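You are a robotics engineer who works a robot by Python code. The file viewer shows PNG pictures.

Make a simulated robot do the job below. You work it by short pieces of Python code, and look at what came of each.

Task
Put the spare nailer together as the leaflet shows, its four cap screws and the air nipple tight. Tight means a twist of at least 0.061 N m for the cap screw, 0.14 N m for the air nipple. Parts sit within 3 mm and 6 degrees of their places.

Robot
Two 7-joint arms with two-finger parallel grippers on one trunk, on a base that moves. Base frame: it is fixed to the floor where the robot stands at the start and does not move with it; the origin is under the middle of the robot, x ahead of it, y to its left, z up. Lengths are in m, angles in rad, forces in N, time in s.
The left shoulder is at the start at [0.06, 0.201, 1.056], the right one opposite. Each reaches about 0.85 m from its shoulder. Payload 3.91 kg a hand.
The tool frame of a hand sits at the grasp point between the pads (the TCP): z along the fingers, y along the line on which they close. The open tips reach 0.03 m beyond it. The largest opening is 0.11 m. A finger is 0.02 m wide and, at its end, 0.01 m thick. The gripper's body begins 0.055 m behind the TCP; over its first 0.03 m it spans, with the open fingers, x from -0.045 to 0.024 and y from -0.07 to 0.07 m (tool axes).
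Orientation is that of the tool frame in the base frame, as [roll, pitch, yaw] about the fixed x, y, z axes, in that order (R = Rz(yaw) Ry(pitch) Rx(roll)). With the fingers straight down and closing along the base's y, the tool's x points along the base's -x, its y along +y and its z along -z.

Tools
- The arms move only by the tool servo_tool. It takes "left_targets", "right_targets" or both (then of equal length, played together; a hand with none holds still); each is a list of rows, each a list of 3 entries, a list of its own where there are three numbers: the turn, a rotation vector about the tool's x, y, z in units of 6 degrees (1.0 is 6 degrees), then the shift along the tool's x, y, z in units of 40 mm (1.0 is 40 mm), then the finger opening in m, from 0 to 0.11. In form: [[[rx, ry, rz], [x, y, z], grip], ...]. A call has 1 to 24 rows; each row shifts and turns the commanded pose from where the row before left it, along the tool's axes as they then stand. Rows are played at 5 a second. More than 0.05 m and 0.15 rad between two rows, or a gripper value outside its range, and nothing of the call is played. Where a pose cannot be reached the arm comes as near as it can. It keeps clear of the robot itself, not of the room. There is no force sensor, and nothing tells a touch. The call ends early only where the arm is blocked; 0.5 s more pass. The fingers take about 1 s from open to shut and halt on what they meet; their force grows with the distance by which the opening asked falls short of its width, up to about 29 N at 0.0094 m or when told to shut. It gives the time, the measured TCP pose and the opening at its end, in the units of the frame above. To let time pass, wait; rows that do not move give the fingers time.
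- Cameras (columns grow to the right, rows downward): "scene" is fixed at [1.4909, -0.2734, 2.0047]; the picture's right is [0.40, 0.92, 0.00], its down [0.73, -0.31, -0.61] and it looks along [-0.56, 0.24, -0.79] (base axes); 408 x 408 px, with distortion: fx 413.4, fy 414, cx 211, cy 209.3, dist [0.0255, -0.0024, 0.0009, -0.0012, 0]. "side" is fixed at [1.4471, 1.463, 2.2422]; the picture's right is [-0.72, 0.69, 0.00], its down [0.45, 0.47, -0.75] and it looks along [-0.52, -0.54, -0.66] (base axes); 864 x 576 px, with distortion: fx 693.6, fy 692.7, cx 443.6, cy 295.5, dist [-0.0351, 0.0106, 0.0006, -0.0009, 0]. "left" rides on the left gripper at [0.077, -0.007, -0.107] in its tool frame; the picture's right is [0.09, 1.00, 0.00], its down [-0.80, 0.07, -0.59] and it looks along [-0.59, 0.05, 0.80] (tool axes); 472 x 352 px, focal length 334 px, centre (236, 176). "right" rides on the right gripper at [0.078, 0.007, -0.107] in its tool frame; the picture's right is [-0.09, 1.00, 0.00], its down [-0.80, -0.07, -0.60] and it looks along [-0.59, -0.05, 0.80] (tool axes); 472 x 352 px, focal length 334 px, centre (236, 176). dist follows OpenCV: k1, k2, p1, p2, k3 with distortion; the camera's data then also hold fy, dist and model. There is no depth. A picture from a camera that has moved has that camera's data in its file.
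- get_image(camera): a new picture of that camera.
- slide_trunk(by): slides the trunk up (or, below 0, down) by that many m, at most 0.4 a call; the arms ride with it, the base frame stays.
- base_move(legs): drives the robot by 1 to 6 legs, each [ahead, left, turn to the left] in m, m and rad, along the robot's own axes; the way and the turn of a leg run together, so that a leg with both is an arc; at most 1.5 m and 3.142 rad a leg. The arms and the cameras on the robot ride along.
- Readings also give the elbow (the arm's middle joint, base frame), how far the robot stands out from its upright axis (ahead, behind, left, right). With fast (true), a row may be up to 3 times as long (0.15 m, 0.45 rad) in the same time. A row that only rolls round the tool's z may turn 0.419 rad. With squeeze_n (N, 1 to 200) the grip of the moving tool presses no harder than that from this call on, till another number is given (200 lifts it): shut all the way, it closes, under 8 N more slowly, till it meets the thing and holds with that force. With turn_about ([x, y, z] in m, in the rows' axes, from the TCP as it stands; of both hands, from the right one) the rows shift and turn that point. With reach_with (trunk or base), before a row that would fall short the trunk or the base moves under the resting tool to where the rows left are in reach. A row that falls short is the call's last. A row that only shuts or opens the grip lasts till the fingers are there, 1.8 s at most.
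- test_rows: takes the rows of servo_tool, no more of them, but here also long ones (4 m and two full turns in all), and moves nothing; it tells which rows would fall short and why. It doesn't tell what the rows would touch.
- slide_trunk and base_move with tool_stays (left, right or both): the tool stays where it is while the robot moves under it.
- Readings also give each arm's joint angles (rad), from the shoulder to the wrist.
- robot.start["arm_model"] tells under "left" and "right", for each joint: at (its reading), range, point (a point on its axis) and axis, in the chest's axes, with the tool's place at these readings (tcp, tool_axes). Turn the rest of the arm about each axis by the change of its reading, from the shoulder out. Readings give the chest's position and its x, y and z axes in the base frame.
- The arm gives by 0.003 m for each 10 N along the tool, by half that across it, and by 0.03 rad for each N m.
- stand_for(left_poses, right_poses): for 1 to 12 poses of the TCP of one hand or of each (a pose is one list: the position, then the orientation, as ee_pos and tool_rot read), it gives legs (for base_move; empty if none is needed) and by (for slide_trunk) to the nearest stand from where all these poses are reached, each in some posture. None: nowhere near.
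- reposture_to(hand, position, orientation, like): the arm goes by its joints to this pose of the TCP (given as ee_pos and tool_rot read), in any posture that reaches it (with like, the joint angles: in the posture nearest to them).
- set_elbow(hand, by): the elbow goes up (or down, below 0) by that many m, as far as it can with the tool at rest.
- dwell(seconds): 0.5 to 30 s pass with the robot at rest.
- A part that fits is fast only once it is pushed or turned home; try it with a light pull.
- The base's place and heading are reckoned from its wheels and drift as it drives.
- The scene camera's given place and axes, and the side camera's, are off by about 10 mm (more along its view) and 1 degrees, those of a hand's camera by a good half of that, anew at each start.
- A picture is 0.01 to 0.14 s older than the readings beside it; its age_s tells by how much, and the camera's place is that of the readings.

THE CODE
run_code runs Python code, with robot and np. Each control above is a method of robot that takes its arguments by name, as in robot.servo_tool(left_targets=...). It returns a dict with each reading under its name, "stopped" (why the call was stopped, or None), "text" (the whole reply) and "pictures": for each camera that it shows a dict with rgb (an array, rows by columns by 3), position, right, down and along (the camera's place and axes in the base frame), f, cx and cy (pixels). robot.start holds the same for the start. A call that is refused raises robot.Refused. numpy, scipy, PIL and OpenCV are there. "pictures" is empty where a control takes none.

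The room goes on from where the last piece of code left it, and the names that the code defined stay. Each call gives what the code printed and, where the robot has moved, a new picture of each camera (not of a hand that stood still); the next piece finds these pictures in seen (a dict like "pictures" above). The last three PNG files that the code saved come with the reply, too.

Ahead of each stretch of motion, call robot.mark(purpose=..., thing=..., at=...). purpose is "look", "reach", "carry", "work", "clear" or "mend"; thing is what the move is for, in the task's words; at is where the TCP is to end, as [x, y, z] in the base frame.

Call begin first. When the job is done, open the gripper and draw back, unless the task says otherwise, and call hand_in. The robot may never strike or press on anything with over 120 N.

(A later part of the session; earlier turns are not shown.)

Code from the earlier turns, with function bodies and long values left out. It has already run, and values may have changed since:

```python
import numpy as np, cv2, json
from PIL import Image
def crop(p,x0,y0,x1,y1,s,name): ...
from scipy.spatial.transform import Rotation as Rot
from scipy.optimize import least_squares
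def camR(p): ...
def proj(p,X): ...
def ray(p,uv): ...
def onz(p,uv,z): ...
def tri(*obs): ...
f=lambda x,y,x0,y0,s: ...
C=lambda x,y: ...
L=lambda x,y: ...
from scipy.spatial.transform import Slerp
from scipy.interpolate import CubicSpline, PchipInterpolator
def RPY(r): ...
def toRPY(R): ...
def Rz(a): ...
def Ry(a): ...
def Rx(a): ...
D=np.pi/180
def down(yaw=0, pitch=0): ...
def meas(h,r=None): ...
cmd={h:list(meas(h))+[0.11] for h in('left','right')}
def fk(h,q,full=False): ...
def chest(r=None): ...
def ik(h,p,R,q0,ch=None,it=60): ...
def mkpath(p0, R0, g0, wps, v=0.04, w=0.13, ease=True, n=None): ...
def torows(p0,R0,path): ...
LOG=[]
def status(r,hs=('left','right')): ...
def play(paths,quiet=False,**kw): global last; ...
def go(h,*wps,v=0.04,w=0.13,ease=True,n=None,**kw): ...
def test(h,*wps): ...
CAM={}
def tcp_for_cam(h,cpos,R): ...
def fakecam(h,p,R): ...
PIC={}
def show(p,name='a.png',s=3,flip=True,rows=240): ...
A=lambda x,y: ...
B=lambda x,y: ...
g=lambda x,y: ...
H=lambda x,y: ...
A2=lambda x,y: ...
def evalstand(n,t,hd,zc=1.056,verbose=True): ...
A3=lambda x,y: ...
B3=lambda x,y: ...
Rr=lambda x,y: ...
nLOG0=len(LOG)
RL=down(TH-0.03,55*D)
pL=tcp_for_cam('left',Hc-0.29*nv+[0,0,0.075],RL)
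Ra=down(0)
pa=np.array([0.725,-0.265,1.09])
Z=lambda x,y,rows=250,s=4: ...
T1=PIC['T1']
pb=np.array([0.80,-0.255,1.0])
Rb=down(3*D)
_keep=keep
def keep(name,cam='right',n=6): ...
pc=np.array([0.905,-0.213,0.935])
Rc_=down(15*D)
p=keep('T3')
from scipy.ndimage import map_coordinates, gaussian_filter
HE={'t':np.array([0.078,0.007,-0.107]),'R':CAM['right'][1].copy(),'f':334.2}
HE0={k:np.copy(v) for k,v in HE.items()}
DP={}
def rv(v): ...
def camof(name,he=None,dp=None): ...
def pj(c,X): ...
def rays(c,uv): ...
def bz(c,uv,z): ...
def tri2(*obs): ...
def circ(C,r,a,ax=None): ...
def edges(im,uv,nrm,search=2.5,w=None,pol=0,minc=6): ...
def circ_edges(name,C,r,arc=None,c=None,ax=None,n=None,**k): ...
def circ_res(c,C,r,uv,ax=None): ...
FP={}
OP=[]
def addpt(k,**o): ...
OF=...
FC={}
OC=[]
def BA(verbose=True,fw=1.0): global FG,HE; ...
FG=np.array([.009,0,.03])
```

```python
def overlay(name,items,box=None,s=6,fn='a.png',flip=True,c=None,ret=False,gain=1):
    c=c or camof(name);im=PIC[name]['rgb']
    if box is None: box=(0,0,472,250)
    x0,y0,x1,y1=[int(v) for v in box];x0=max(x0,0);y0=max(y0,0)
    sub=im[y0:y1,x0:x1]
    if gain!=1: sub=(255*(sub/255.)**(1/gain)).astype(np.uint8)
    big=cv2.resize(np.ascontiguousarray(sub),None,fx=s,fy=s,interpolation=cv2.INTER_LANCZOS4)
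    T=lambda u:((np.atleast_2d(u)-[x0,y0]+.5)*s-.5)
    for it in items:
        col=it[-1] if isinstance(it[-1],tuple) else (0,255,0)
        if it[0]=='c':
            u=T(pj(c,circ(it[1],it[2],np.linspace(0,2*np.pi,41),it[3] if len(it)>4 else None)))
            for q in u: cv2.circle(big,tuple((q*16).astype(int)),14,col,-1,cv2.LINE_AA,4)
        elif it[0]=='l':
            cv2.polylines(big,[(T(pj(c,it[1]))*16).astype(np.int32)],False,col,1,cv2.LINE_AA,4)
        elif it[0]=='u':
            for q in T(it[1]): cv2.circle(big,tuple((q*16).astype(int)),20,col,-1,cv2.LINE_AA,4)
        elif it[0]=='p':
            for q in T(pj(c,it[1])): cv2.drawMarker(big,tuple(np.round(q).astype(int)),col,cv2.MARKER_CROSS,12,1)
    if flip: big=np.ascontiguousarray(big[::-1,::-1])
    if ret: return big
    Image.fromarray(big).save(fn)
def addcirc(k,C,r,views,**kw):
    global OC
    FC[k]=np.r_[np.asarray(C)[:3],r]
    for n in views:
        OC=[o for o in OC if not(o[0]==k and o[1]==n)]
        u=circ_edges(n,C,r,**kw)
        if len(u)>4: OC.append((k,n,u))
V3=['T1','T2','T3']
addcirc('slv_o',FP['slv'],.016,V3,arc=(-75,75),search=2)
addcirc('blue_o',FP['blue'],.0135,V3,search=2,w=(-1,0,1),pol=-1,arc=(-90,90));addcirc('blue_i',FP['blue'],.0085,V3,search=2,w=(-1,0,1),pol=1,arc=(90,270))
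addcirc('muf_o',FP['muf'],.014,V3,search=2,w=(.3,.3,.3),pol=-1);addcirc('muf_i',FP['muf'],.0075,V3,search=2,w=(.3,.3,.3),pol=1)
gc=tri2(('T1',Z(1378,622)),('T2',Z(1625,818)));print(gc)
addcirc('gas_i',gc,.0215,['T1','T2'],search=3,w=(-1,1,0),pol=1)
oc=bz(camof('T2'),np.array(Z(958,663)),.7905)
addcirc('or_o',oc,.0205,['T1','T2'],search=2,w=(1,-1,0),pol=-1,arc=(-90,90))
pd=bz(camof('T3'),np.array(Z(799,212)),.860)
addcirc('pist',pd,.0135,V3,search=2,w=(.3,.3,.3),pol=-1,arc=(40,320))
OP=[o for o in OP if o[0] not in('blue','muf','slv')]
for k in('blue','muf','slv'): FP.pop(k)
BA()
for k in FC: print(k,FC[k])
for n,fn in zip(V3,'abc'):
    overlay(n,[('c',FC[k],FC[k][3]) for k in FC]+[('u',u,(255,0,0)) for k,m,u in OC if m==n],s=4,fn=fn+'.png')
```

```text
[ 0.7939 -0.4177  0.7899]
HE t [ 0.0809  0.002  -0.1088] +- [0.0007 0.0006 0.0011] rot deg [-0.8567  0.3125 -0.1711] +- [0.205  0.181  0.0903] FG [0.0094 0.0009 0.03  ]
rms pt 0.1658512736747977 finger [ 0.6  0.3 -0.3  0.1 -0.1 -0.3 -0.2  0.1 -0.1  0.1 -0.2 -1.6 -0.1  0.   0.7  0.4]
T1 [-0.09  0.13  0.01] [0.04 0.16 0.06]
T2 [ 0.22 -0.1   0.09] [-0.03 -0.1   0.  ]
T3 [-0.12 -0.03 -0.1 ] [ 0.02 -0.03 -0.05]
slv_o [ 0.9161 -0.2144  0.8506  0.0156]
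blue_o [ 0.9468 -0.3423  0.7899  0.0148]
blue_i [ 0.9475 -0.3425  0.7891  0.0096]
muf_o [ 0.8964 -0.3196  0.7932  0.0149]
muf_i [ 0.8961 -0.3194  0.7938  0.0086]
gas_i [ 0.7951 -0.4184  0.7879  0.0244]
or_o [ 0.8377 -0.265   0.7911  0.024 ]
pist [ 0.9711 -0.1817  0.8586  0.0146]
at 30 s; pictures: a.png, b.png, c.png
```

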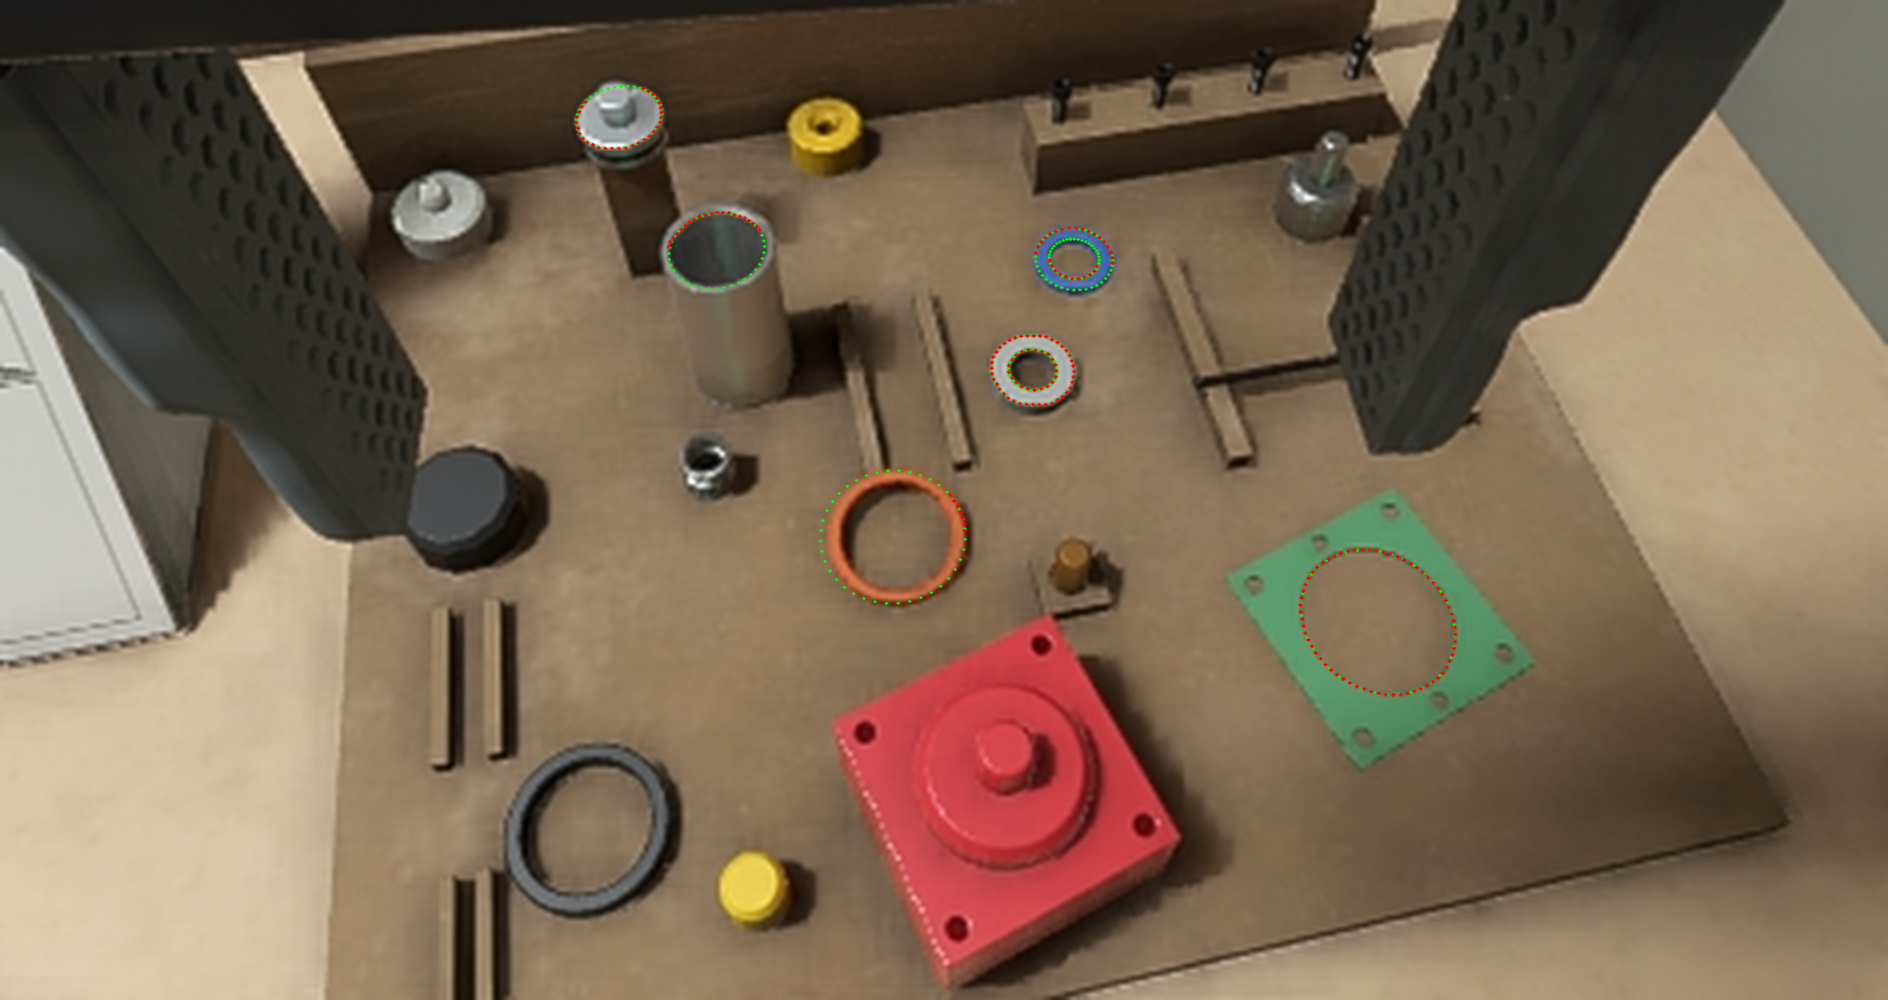

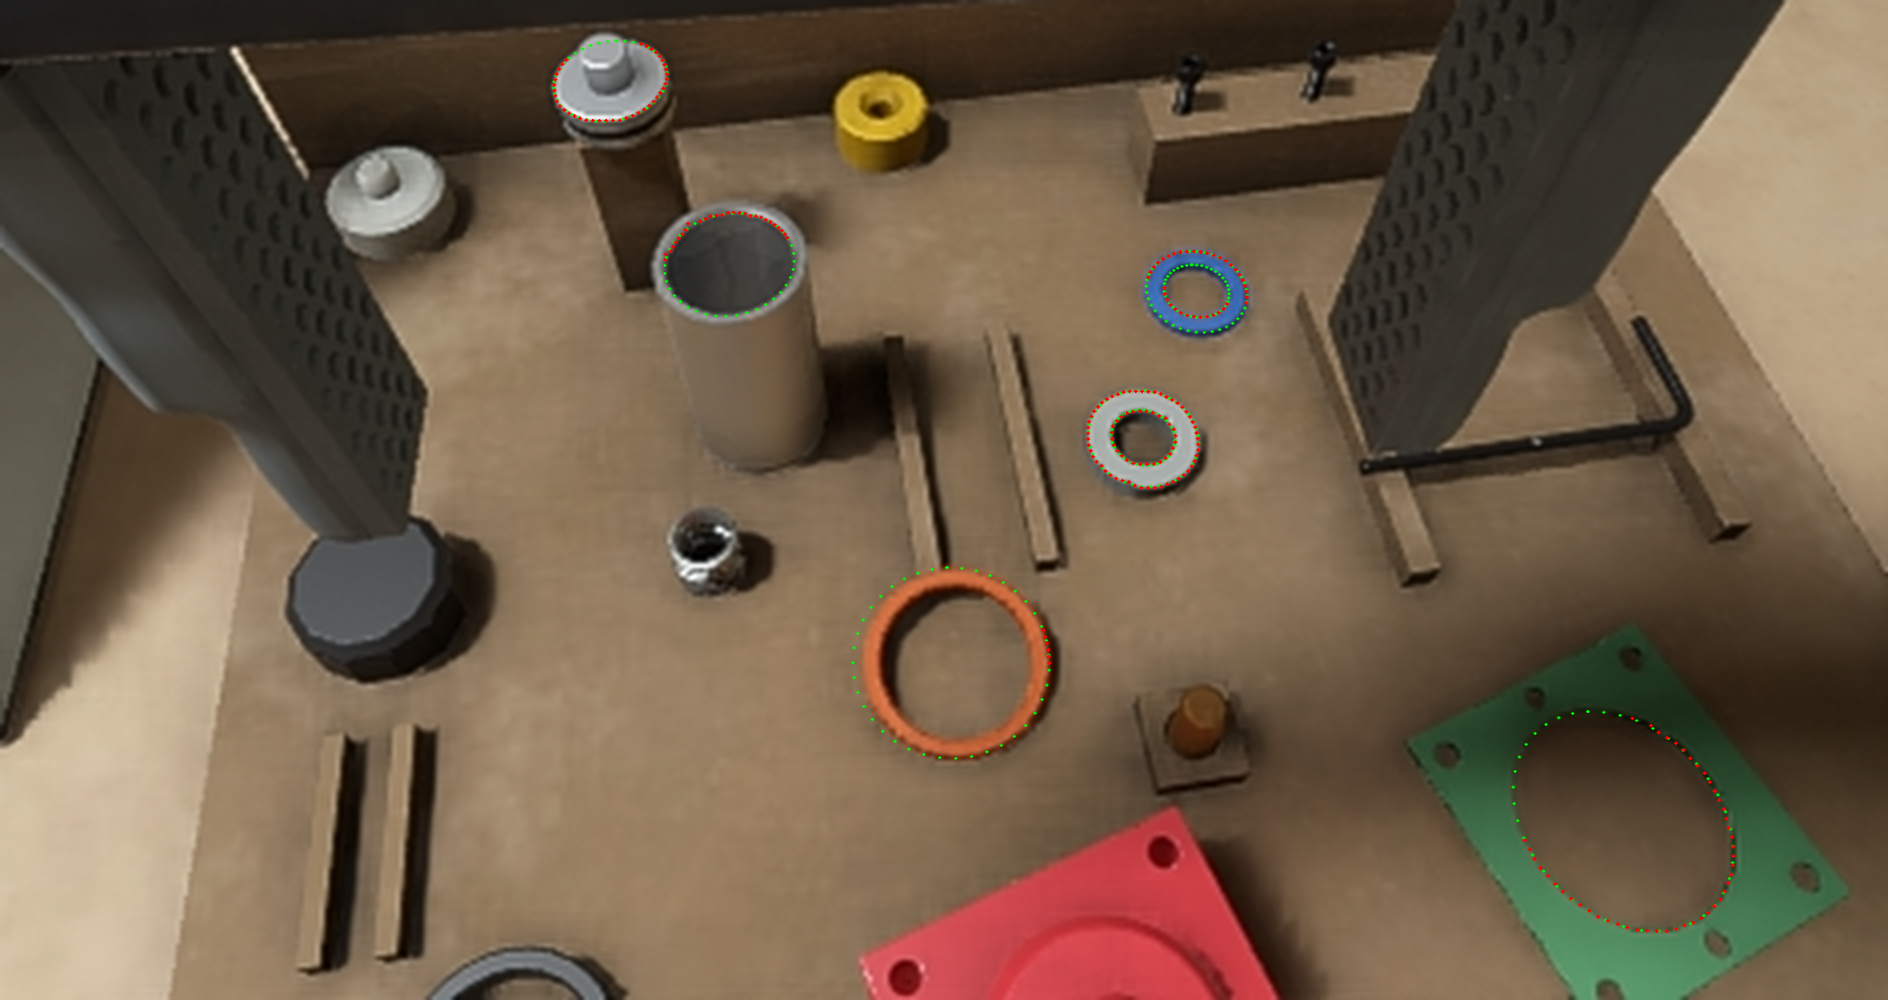

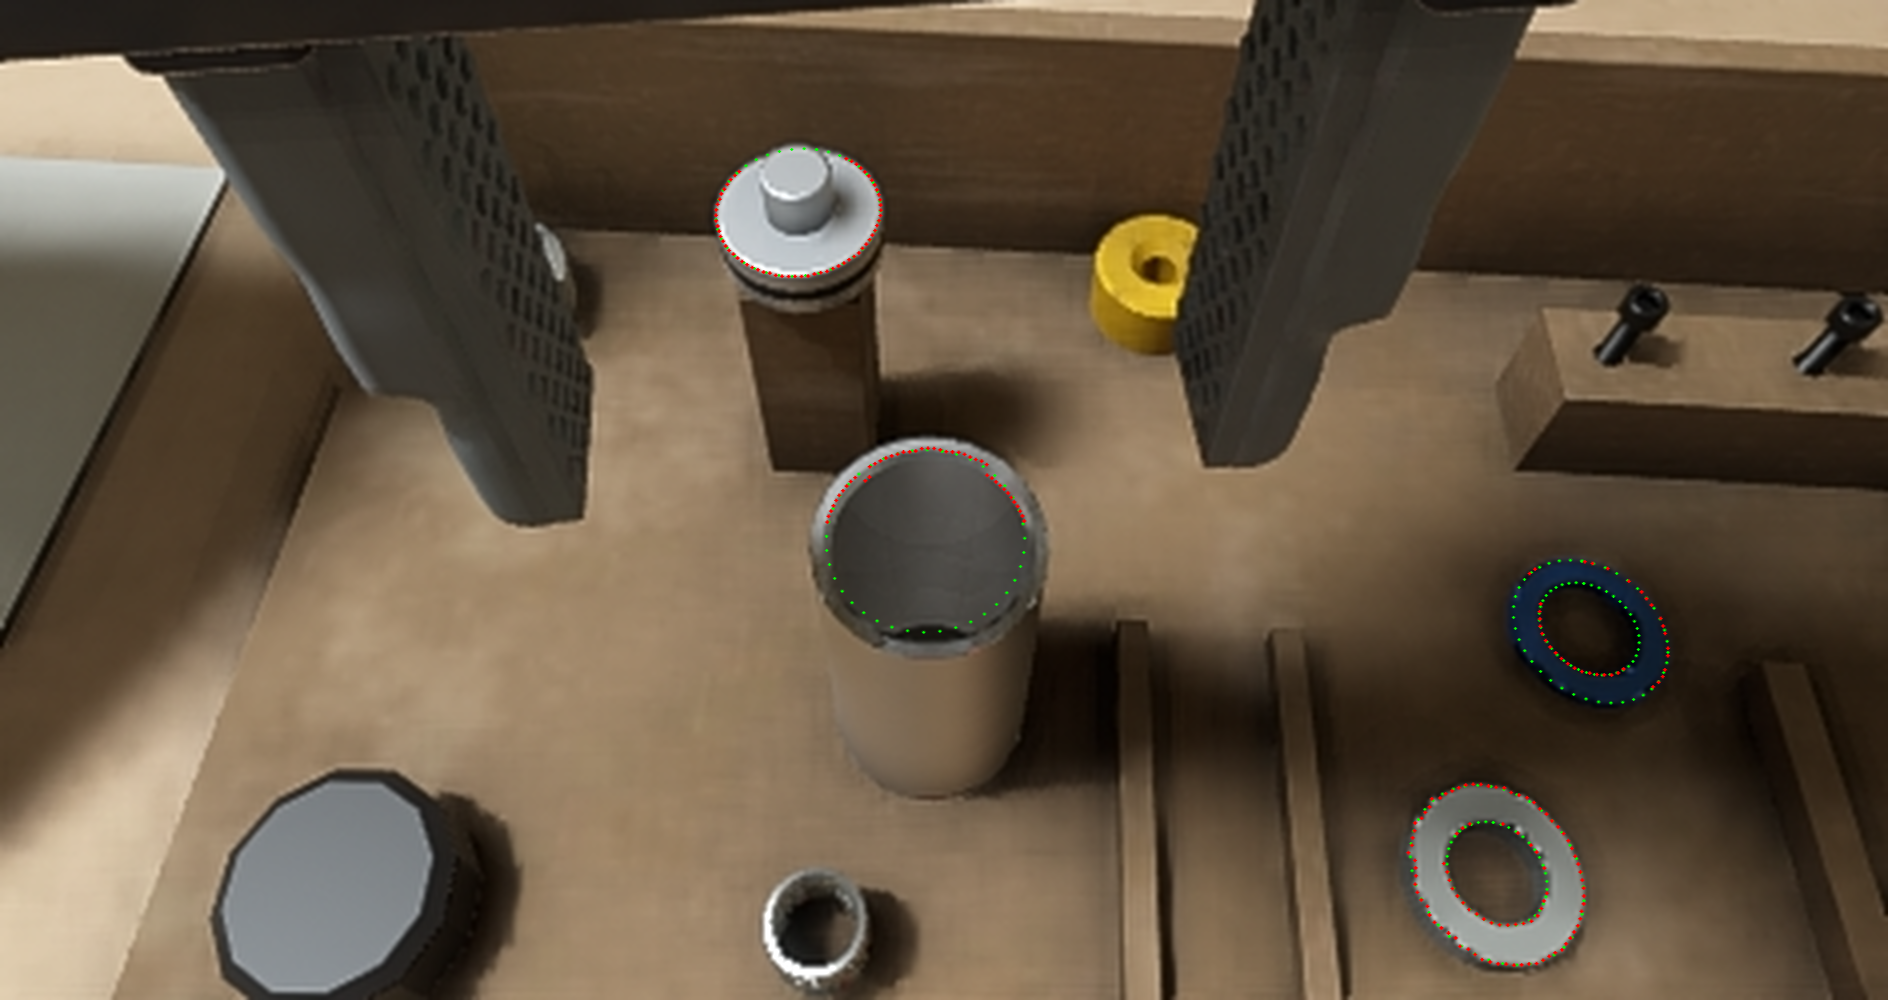

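```python
C=tri2(('T1',Z(720,249)),('T2',Z(731,262)),('T3',Z(929,548)))
addcirc('slv_o',C,.018,V3,arc=(-120,120),search=1.3,w=(-1,0,1),pol=-1,minc=3)
addcirc('or_o',oc,.0225,['T1','T2'],search=2,w=(1,-1,0),pol=-1,arc=(-90,90))
addcirc('gas_i',FC['gas_i'],.0244,['T1','T2'],search=2,w=(-1,1,0),pol=1)
BA()
for k in FC: print(k,FC[k])
C=FC['slv_o']
ims=[]
for n in V3:
    u=pj(camof(n),C[:3]-[0,0,.03])[0]
    ims.append(overlay(n,[('c',C,C[3]),('c',[C[0],C[1],.787],C[3]),('u',[u for k,m,u in OC if m==n and k=='slv_o'][0],(255,0,0))],box=(u[0]-36,u[1]-45,u[0]+36,u[1]+65),s=8,ret=True))
Image.fromarray(np.hstack(ims)).save('a.png')
```

```text
HE t [ 0.0807  0.0025 -0.1089] +- [0.0007 0.0006 0.0011] rot deg [-0.9076  0.4999 -0.1376] +- [0.1969 0.1784 0.09  ] FG [0.0094 0.0009 0.03  ]
rms pt 0.17266509090467883 finger [ 0.6  0.3 -0.2  0.2 -0.1 -0.3 -0.1  0.1 -0.2  0.1 -0.2 -1.6 -0.2  0.   0.7  0.3]
T1 [-0.05  0.2   0.02] [0.08 0.11 0.09]
T2 [ 0.15 -0.19  0.09] [-0.01 -0.15  0.03]
T3 [-0.1  -0.01 -0.1 ] [-0.07  0.01 -0.11]
slv_o [ 0.9129 -0.2159  0.8555  0.0183]
blue_o [ 0.9463 -0.3428  0.7906  0.0147]
blue_i [ 0.9469 -0.343   0.7897  0.0096]
muf_o [ 0.896  -0.3201  0.7937  0.0149]
muf_i [ 0.8957 -0.3199  0.7942  0.0086]
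gas_i [ 0.795  -0.4189  0.7882  0.0244]
or_o [ 0.8353 -0.2665  0.799   0.0221]
pist [ 0.9712 -0.1821  0.8583  0.0146]
at 30 s; pictures: a.png
```

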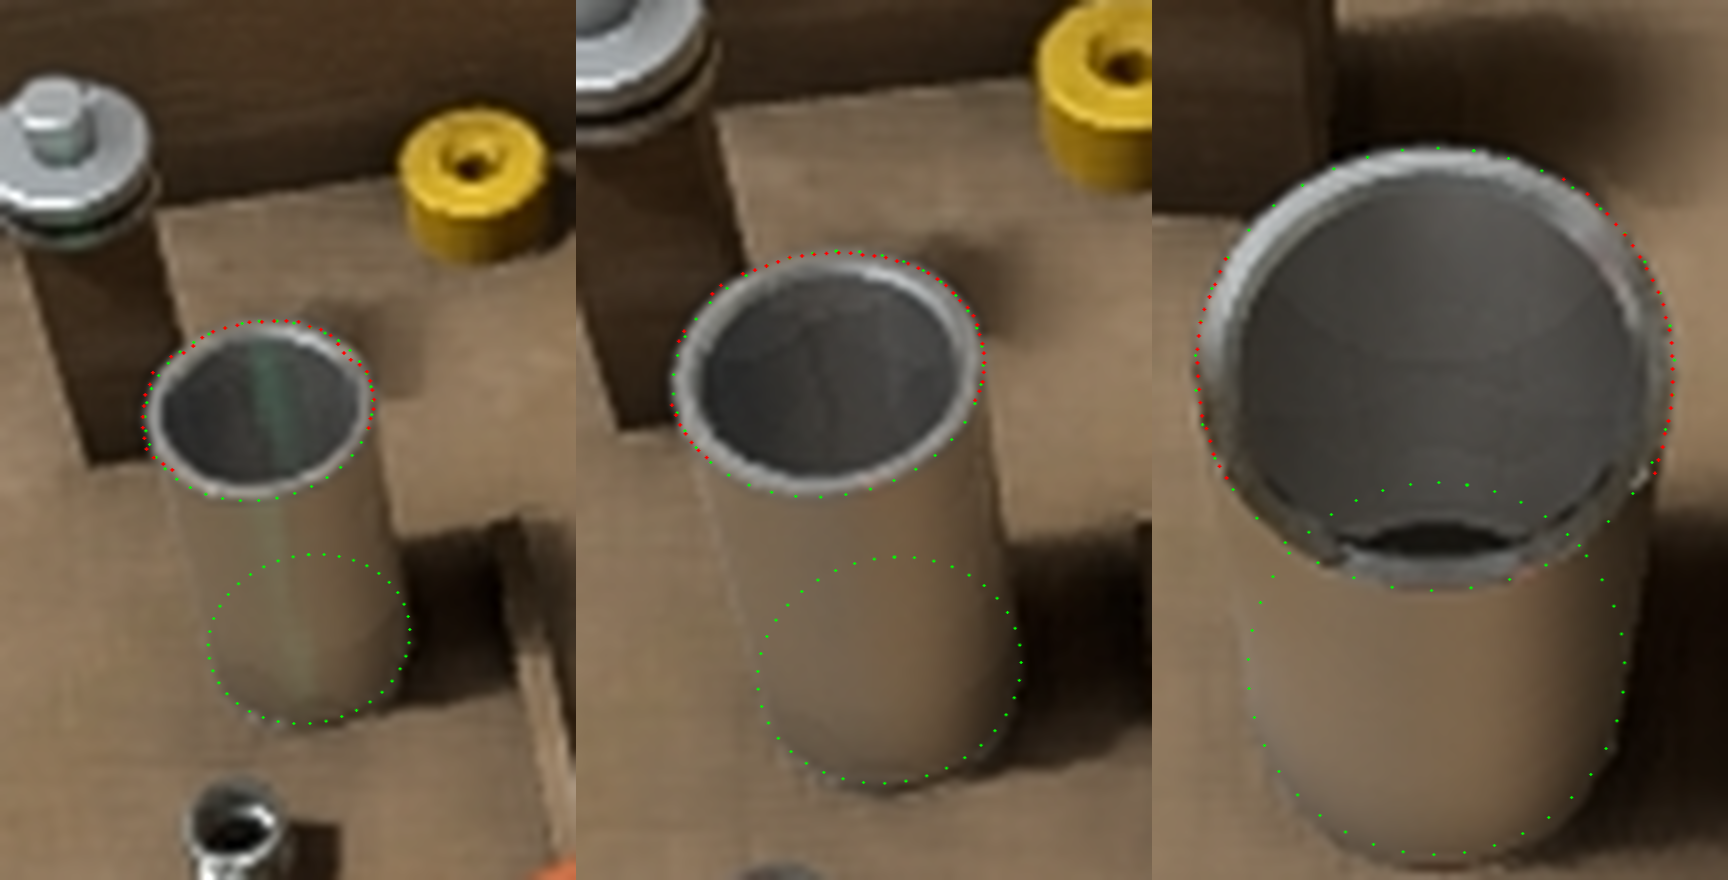

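```python
def mkpath(p0,R0,g0,wps,v=0.04,w=0.13,ease=True,n=None):
    Ps=[np.array(p0,float)];Rs=[R0];Gs=[g0]
    for wp in wps:
        p,R,g=(list(wp)+[None,None])[:3]
        Ps.append(Ps[-1] if p is None else np.array(p,float));Rs.append(Rs[-1] if R is None else R);Gs.append(Gs[-1] if g is None else g)
    vs=np.broadcast_to(v,(len(wps),))
    seg=[max(np.linalg.norm(Ps[i+1]-Ps[i])/vs[i],Rot.from_matrix(Rs[i].T@Rs[i+1]).magnitude()/w,1e-3) for i in range(len(Ps)-1)]
    T=np.r_[0,np.cumsum(seg)]
    fp=PchipInterpolator(T,np.array(Ps)) if len(Ps)>2 else (lambda t:Ps[0]+(Ps[1]-Ps[0])*t/T[-1])
    sl=Slerp(T,Rot.from_matrix(np.array(Rs)))
    N=n or max(1,int(np.ceil(T[-1]))+(1 if ease and T[-1]>1.5 else 0))
    while True:
        u=np.arange(1,N+1)/N
        if ease and N>=3:
            a=min(0.33,1.5/N); vm=1/(1-a)
            u=np.where(u<a,vm*u*u/(2*a),np.where(u>1-a,1-vm*(1-u)**2/(2*a),vm*(u-a/2)))
        ts=np.clip(u*T[-1],0,T[-1])
        out=[(np.array(fp(t)),sl(t).as_matrix(),float(Gs[min(len(Gs)-1,max(1,np.searchsorted(T,t-1e-9)))])) for t in ts]
        pr=[(Ps[0],Rs[0],0)]+out
        if all(np.linalg.norm(pr[i+1][0]-pr[i][0])<0.0485 and Rot.from_matrix(pr[i][1].T@pr[i+1][1]).magnitude()<0.146 for i in range(N)): return out
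        N+=1
_play=play
TR=[]
def play(paths,quiet=False,**kw):
    r=_play(paths,True,**kw)
    for h in paths:
        c,Rc=chest(r);pf,Rf=fk(h,r[h+'_joint angles']);p,R=meas(h,r)
        TR.append((h,cmd[h][0].copy(),cmd[h][1].copy(),p,R,pf,Rf,c,Rc))
        if not quiet: print(h,'cmd',cmd[h][0],'err',np.round((p-cmd[h][0])*1e3,1),np.round(Rot.from_matrix(R@cmd[h][1].T).as_rotvec()/D,2),'fk',np.round((CH0[0]+CH0[1]@pf-cmd[h][0])*1e3,1),np.round(Rot.from_matrix(CH0[1]@Rf@cmd[h][1].T).as_rotvec()/D,2),'gap',r[h+'_finger_gap'],'q',np.round(r[h+'_joint angles'],2),'ch %.4f'%c[2],'t',r['clock'],r['stopped'] or '')
    return r
CH0=(np.mean([chest(r)[0] for r in LOG[nLOG0-1:]],0),Rot.from_matrix([chest(r)[1] for r in LOG[nLOG0-1:]]).mean().as_matrix())
def grip(g,h='right',**kw):
    return play({h:[(cmd[h][0],cmd[h][1],g)]},**kw)
def up(dz,h='right'): return cmd[h][0]+[0,0,dz]
TIP=0.03
pg=np.array([0.9125,-0.2159,0.856-0.010+TIP])
robot.mark(purpose='reach',thing='cylinder sleeve',at=pg.tolist())
go('right',(pg+[0,0,0.025],None,0.048),(pg,None,0.048),v=[0.025,0.012])
keep('T4')
grip(0.0,squeeze_n=20)
p=keep('T5');show(p,'a.png',4,rows=250)
```

```text
right cmd [ 0.9125 -0.2159  0.876 ] err [-0.8  0.3  0.9] [ 0.07  0.08 -0.18] fk [-2.2 -2.1  1.8] [ 0.17  0.02 -0.2 ] gap 0.048 q [ 1.06  0.61 -0.8   1.41  0.57  0.98 -0.51] ch 1.0557 t 30.9 
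right cmd [ 0.9125 -0.2159  0.876 ] err [-0.6  0.   0.9] [-0.08  0.16 -0.07] fk [-1.5 -1.7  2.1] [ 0.02  0.21 -0.1 ] gap 0.0347 q [ 1.06  0.61 -0.8   1.4   0.57  0.98 -0.5 ] ch 1.0557 t 32.5
at 33 s; pictures: scene, right, side, a.png
```

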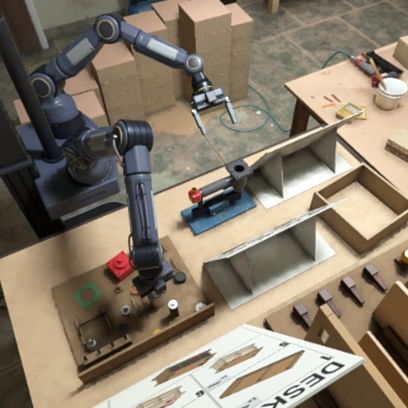

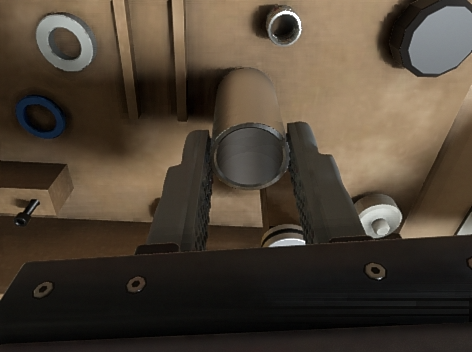

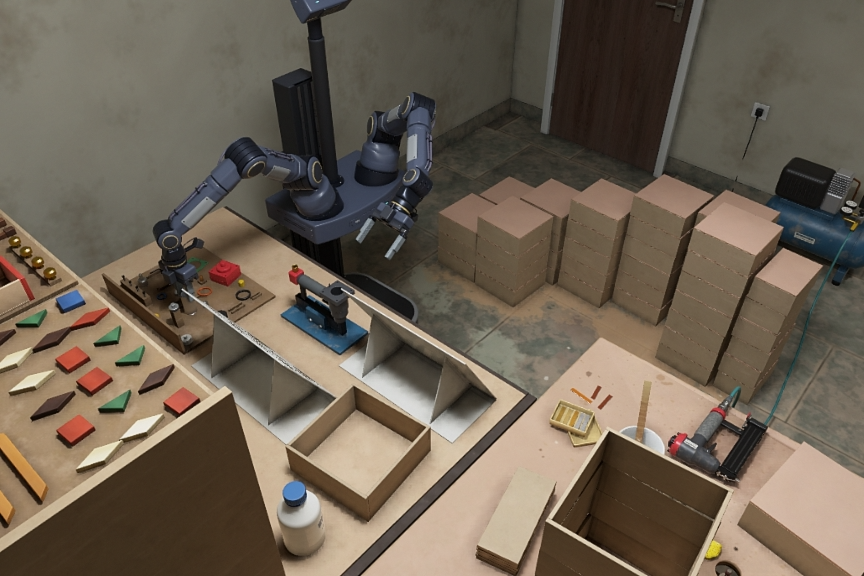

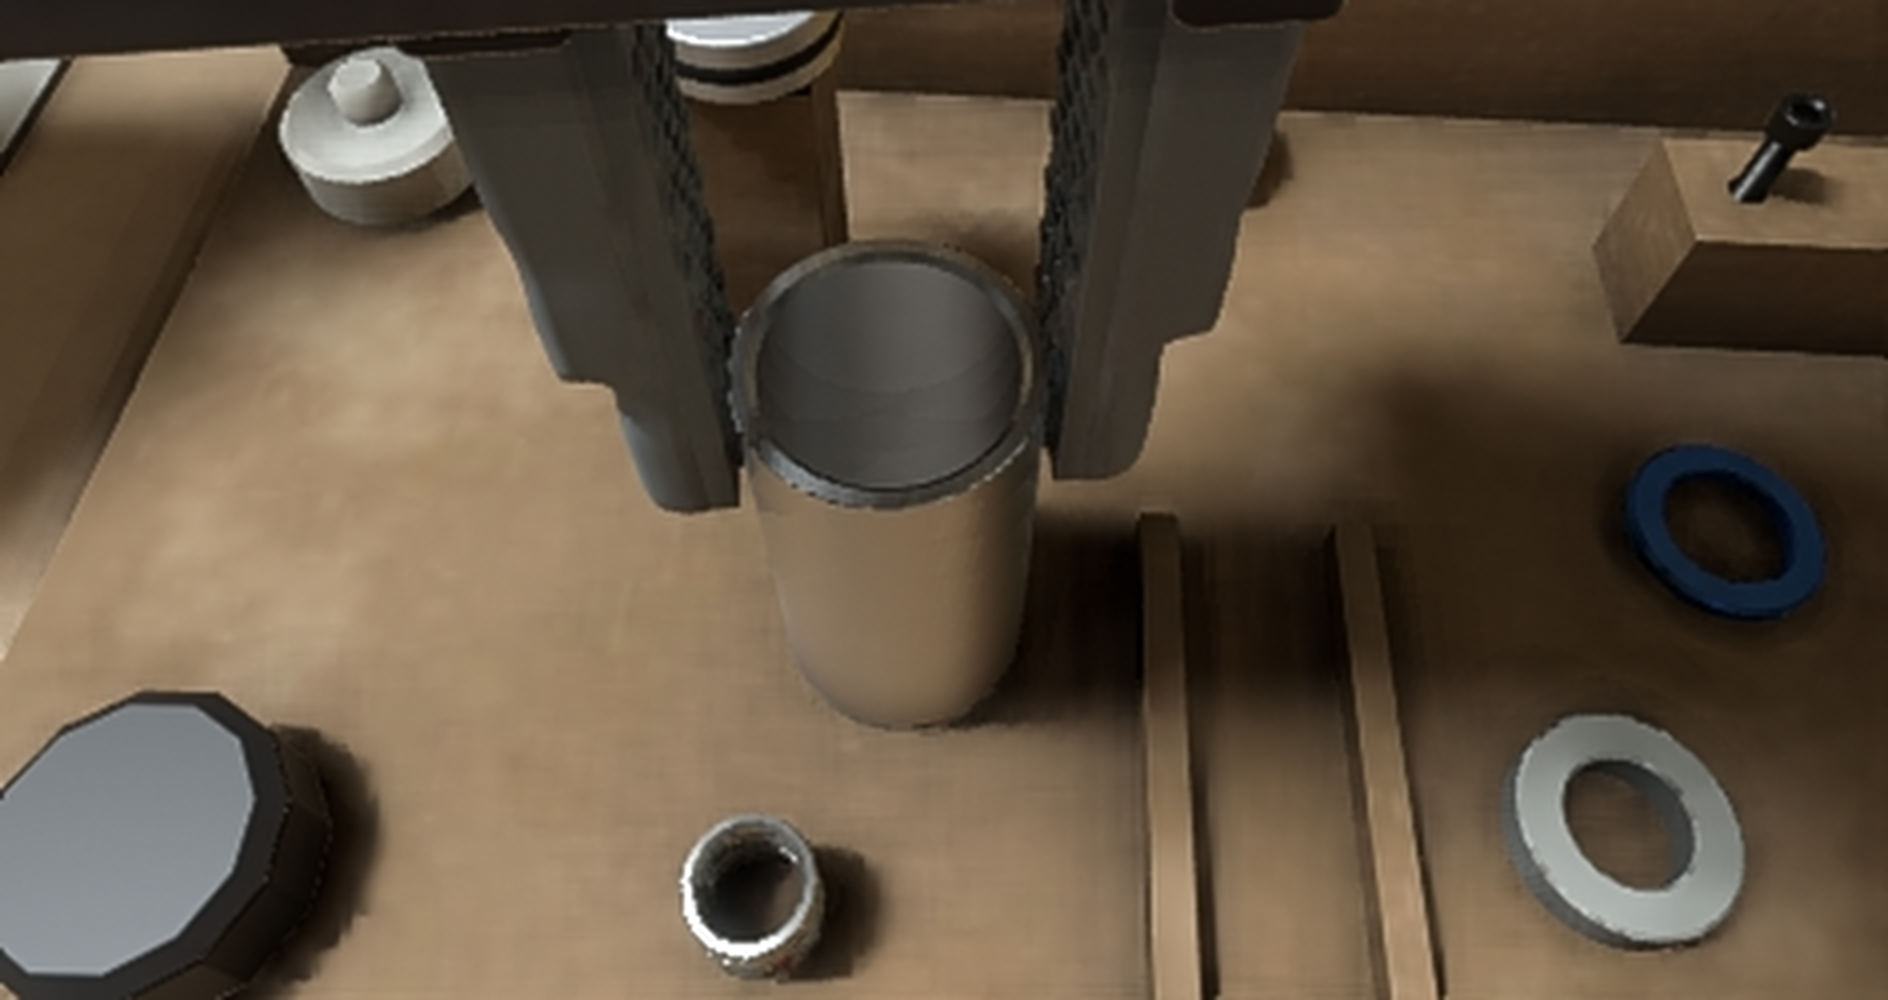

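```python
for k,kw in (('muf_o',dict(w=(.3,.3,.3),pol=-1)),('muf_i',dict(w=(.3,.3,.3),pol=1)),('blue_o',dict(w=(-1,0,1),pol=-1,arc=(-90,90))),('blue_i',dict(w=(-1,0,1),pol=1,arc=(90,270)))):
    addcirc(k,FC[k],FC[k][3],['T4'],search=2,**kw)
addcirc('slv_o',FC['slv_o'],FC['slv_o'][3],['T4'],arc=(-120,120),search=1.5,w=(-1,0,1),pol=-1,minc=3)
OC=[o for o in OC if o[0]!='or_o'];FC.pop('or_o')
BA();print(FC)
robot.mark(purpose='carry',thing='cylinder sleeve',at=[0.627,0.19,0.998])
pa=np.array([0.685,0.135,1.10])
go('right',(up(0.05),None),([0.85,-0.20,1.02],down(25*D)),([0.73,-0.06,1.10],down(55*D)),(pa,down(75*D)),v=[0.03,0.04,0.045,0.04])
p=keep('H1');show(p,'a.png',4,rows=250)
```

```text
HE t [ 0.0809  0.003  -0.1089] +- [0.0007 0.0005 0.0011] rot deg [-0.8434  0.6592 -0.0911] +- [0.1559 0.151  0.0902] FG [0.0095 0.001  0.03  ]
rms pt 0.17078733319838996 finger [ 0.6  0.4 -0.2  0.3 -0.1 -0.3 -0.   0.  -0.2  0.1 -0.2 -1.5 -0.3 -0.   0.7  0.3]
T1 [-0.1   0.37 -0.03] [0.05 0.08 0.18]
T2 [ 0.14 -0.11  0.1 ] [-0.08 -0.19  0.1 ]
T3 [-0.01 -0.08 -0.05] [-0.19  0.01 -0.09]
T4 [-0.03 -0.15 -0.02] [ 0.16  0.06 -0.11]
{'slv_o': array([ 0.9129, -0.2162,  0.8557,  0.0183]), 'blue_o': array([ 0.9463, -0.3434,  0.7916,  0.0148]), 'blue_i': array([ 0.9466, -0.3434,  0.7914,  0.0096]), 'muf_o': array([ 0.8961, -0.3206,  0.7946,  0.0149]), 'muf_i': array([ 0.8959, -0.3205,  0.7949,  0.0086]), 'gas_i': array([ 0.7952, -0.4195,  0.7892,  0.0245]), 'pist': array([ 0.9713, -0.1825,  0.8584,  0.0146])}
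right cmd [0.685 0.135 1.1  ] err [0.6 1.1 0.8] [ 0.09 -0.12 -0.02] fk [ 0.3 -1.8  2.8] [ 0.25 -0.06 -0.03] gap 0.0347 q [ 0.24  0.38 -0.41  1.12 -0.13  1.46 -0.23] ch 1.0558 t 36.4
at 36 s; pictures: scene, right, side, a.png
```

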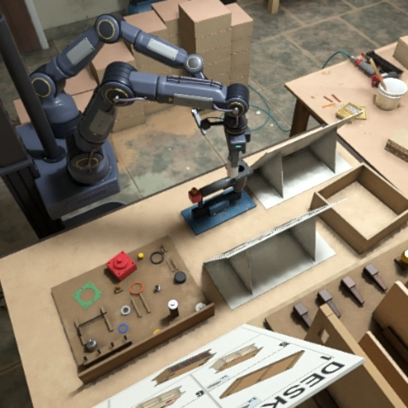

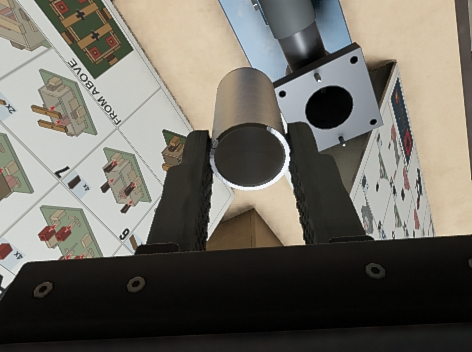

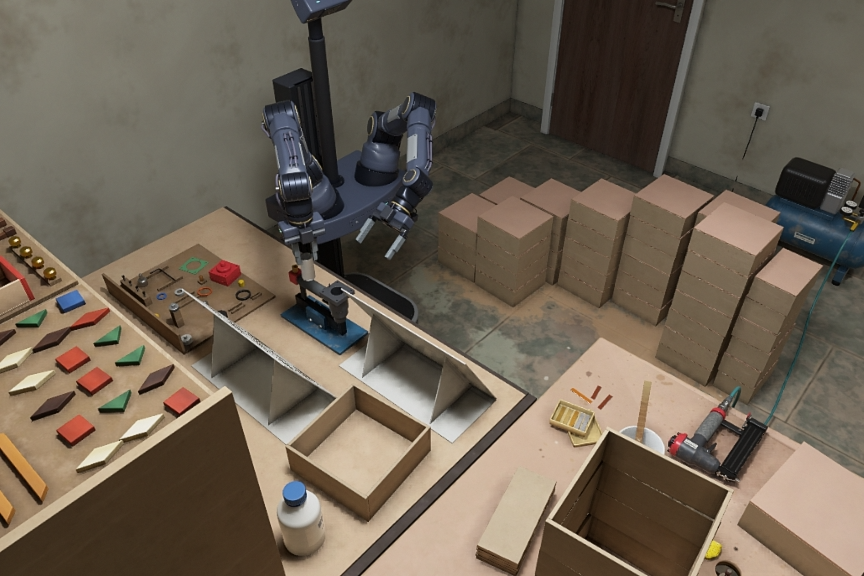

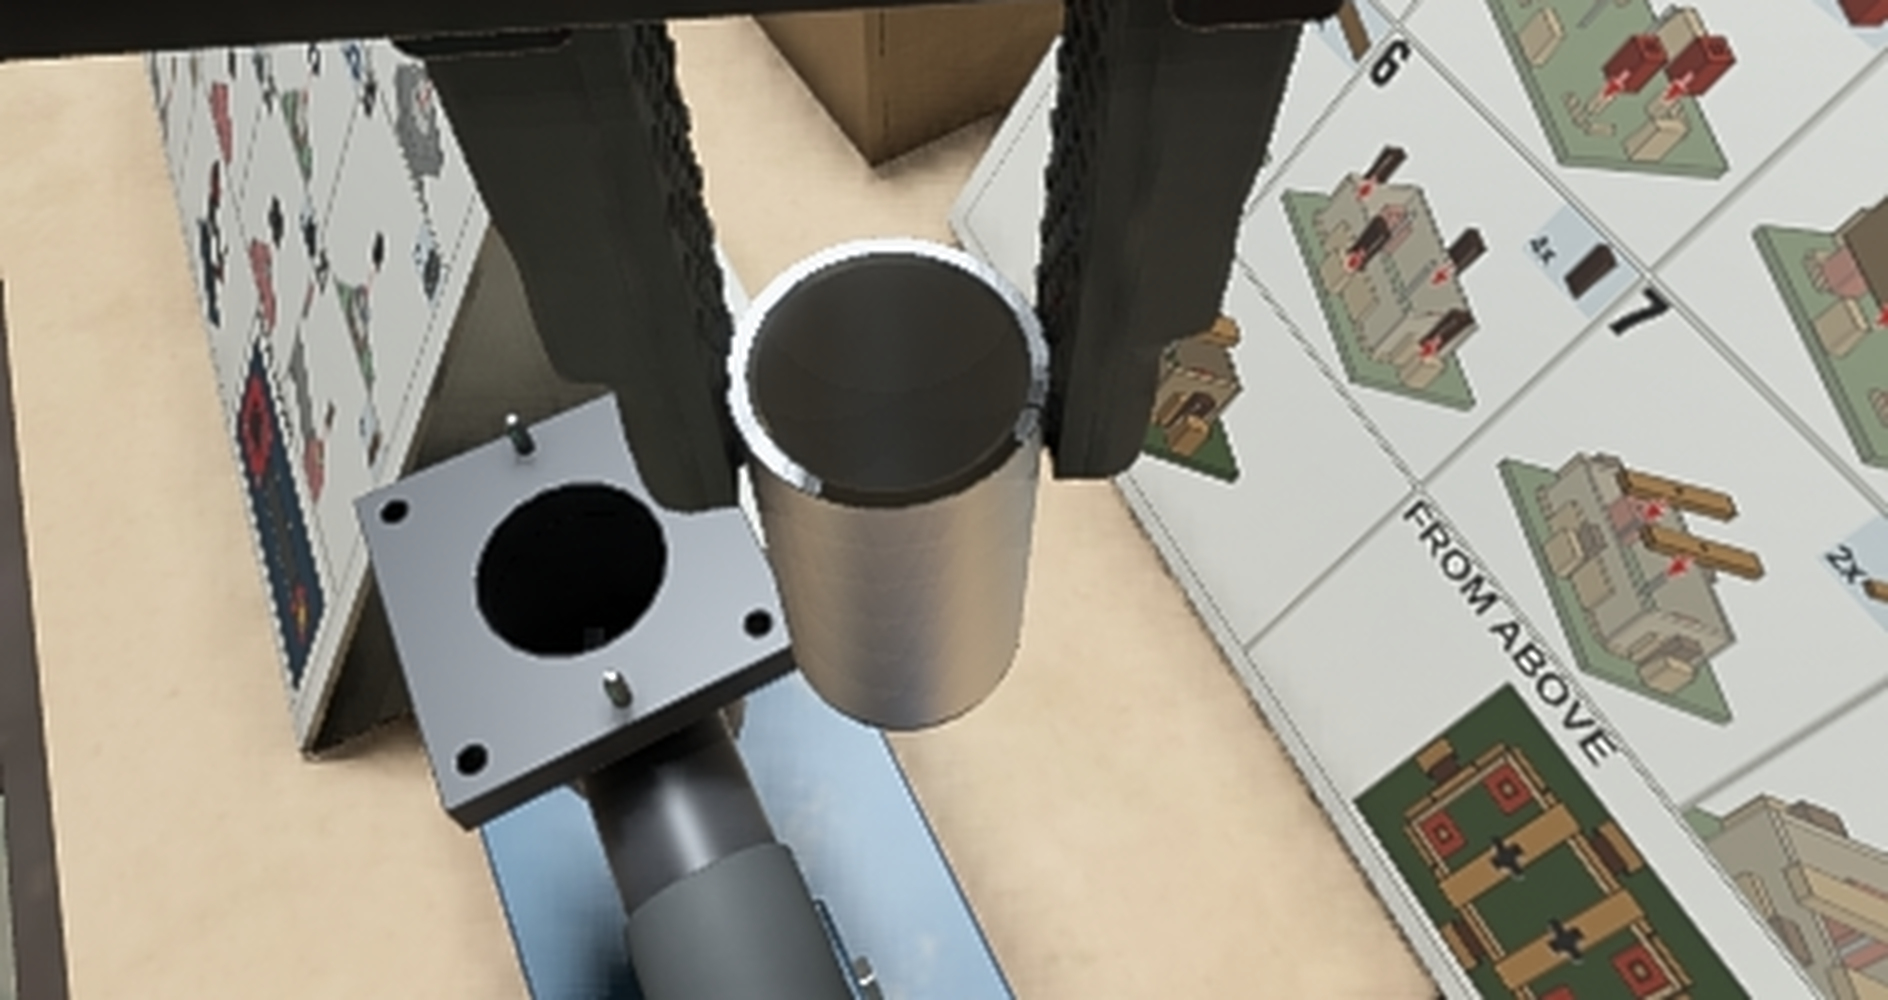

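```python
c2=camof('T2');c1=camof('T1')
G=[bz(c1,np.array(Z(*u)),.789) for u in((1388,511),(1253,584),(1363,737),(1503,653),(1319,543),(1438,700))]
print('gasket holes',[np.linalg.norm(G[i]-G[(i+1)%4]) for i in range(4)],np.linalg.norm(G[4]-G[5]))
c=camof('H1')
for z in(.95,.956,.96):
    Hh=[bz(c,np.array(Z(*u)),z) for u in((394,512),(472,760),(757,624))]
    print(z,np.linalg.norm(Hh[0]-Hh[1]),np.linalg.norm(Hh[1]-Hh[2]),(Hh[0]+Hh[2])/2,np.arctan2(*(Hh[0]-Hh[1])[[1,0]])/D,np.arctan2(*(Hh[2]-Hh[1])[[1,0]])/D)
```

```text
gasket holes [np.float64(0.0560418341605591), np.float64(0.05654408740619206), np.float64(0.05611560898846509), np.float64(0.056434756982441346)] 0.05999374517980008
0.95 0.05854893283630339 0.05864469413302793 [0.6314 0.1923 0.95  ] 97.12311185878058 7.136307332109174
0.956 0.05719200094261804 0.05728554287254274 [0.632  0.1892 0.956 ] 97.12311185878055 7.136307332109174
0.96 0.0562873796801612 0.05637944203221932 [0.6325 0.1871 0.96  ] 97.1231118587806 7.136307332109207
at 36 s; pictures: none, as the robot has not moved
```

```python
YN=97.1*D
go('right',([0.6324,0.1876,1.075],down(YN)),([0.6324,0.1876,1.062],down(YN)),v=[0.03,0.012])
p=keep('H2');show(p,'a.png',4,rows=250)
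p=keep('L1','left',8);show(p,'b.png',4)
```

```text
right cmd [0.6324 0.1876 1.062 ] err [ 1.3 -0.6 -0.4] [ 0.18 -0.07 -0.06] fk [-0.8 -1.6  2.5] [ 0.29 -0.13 -0.08] gap 0.0347 q [ 0.2   0.5  -0.32  1.1  -0.16  1.39 -0.45] ch 1.0558 t 38.5
at 39 s; pictures: scene, right, side, a.png, b.png
```

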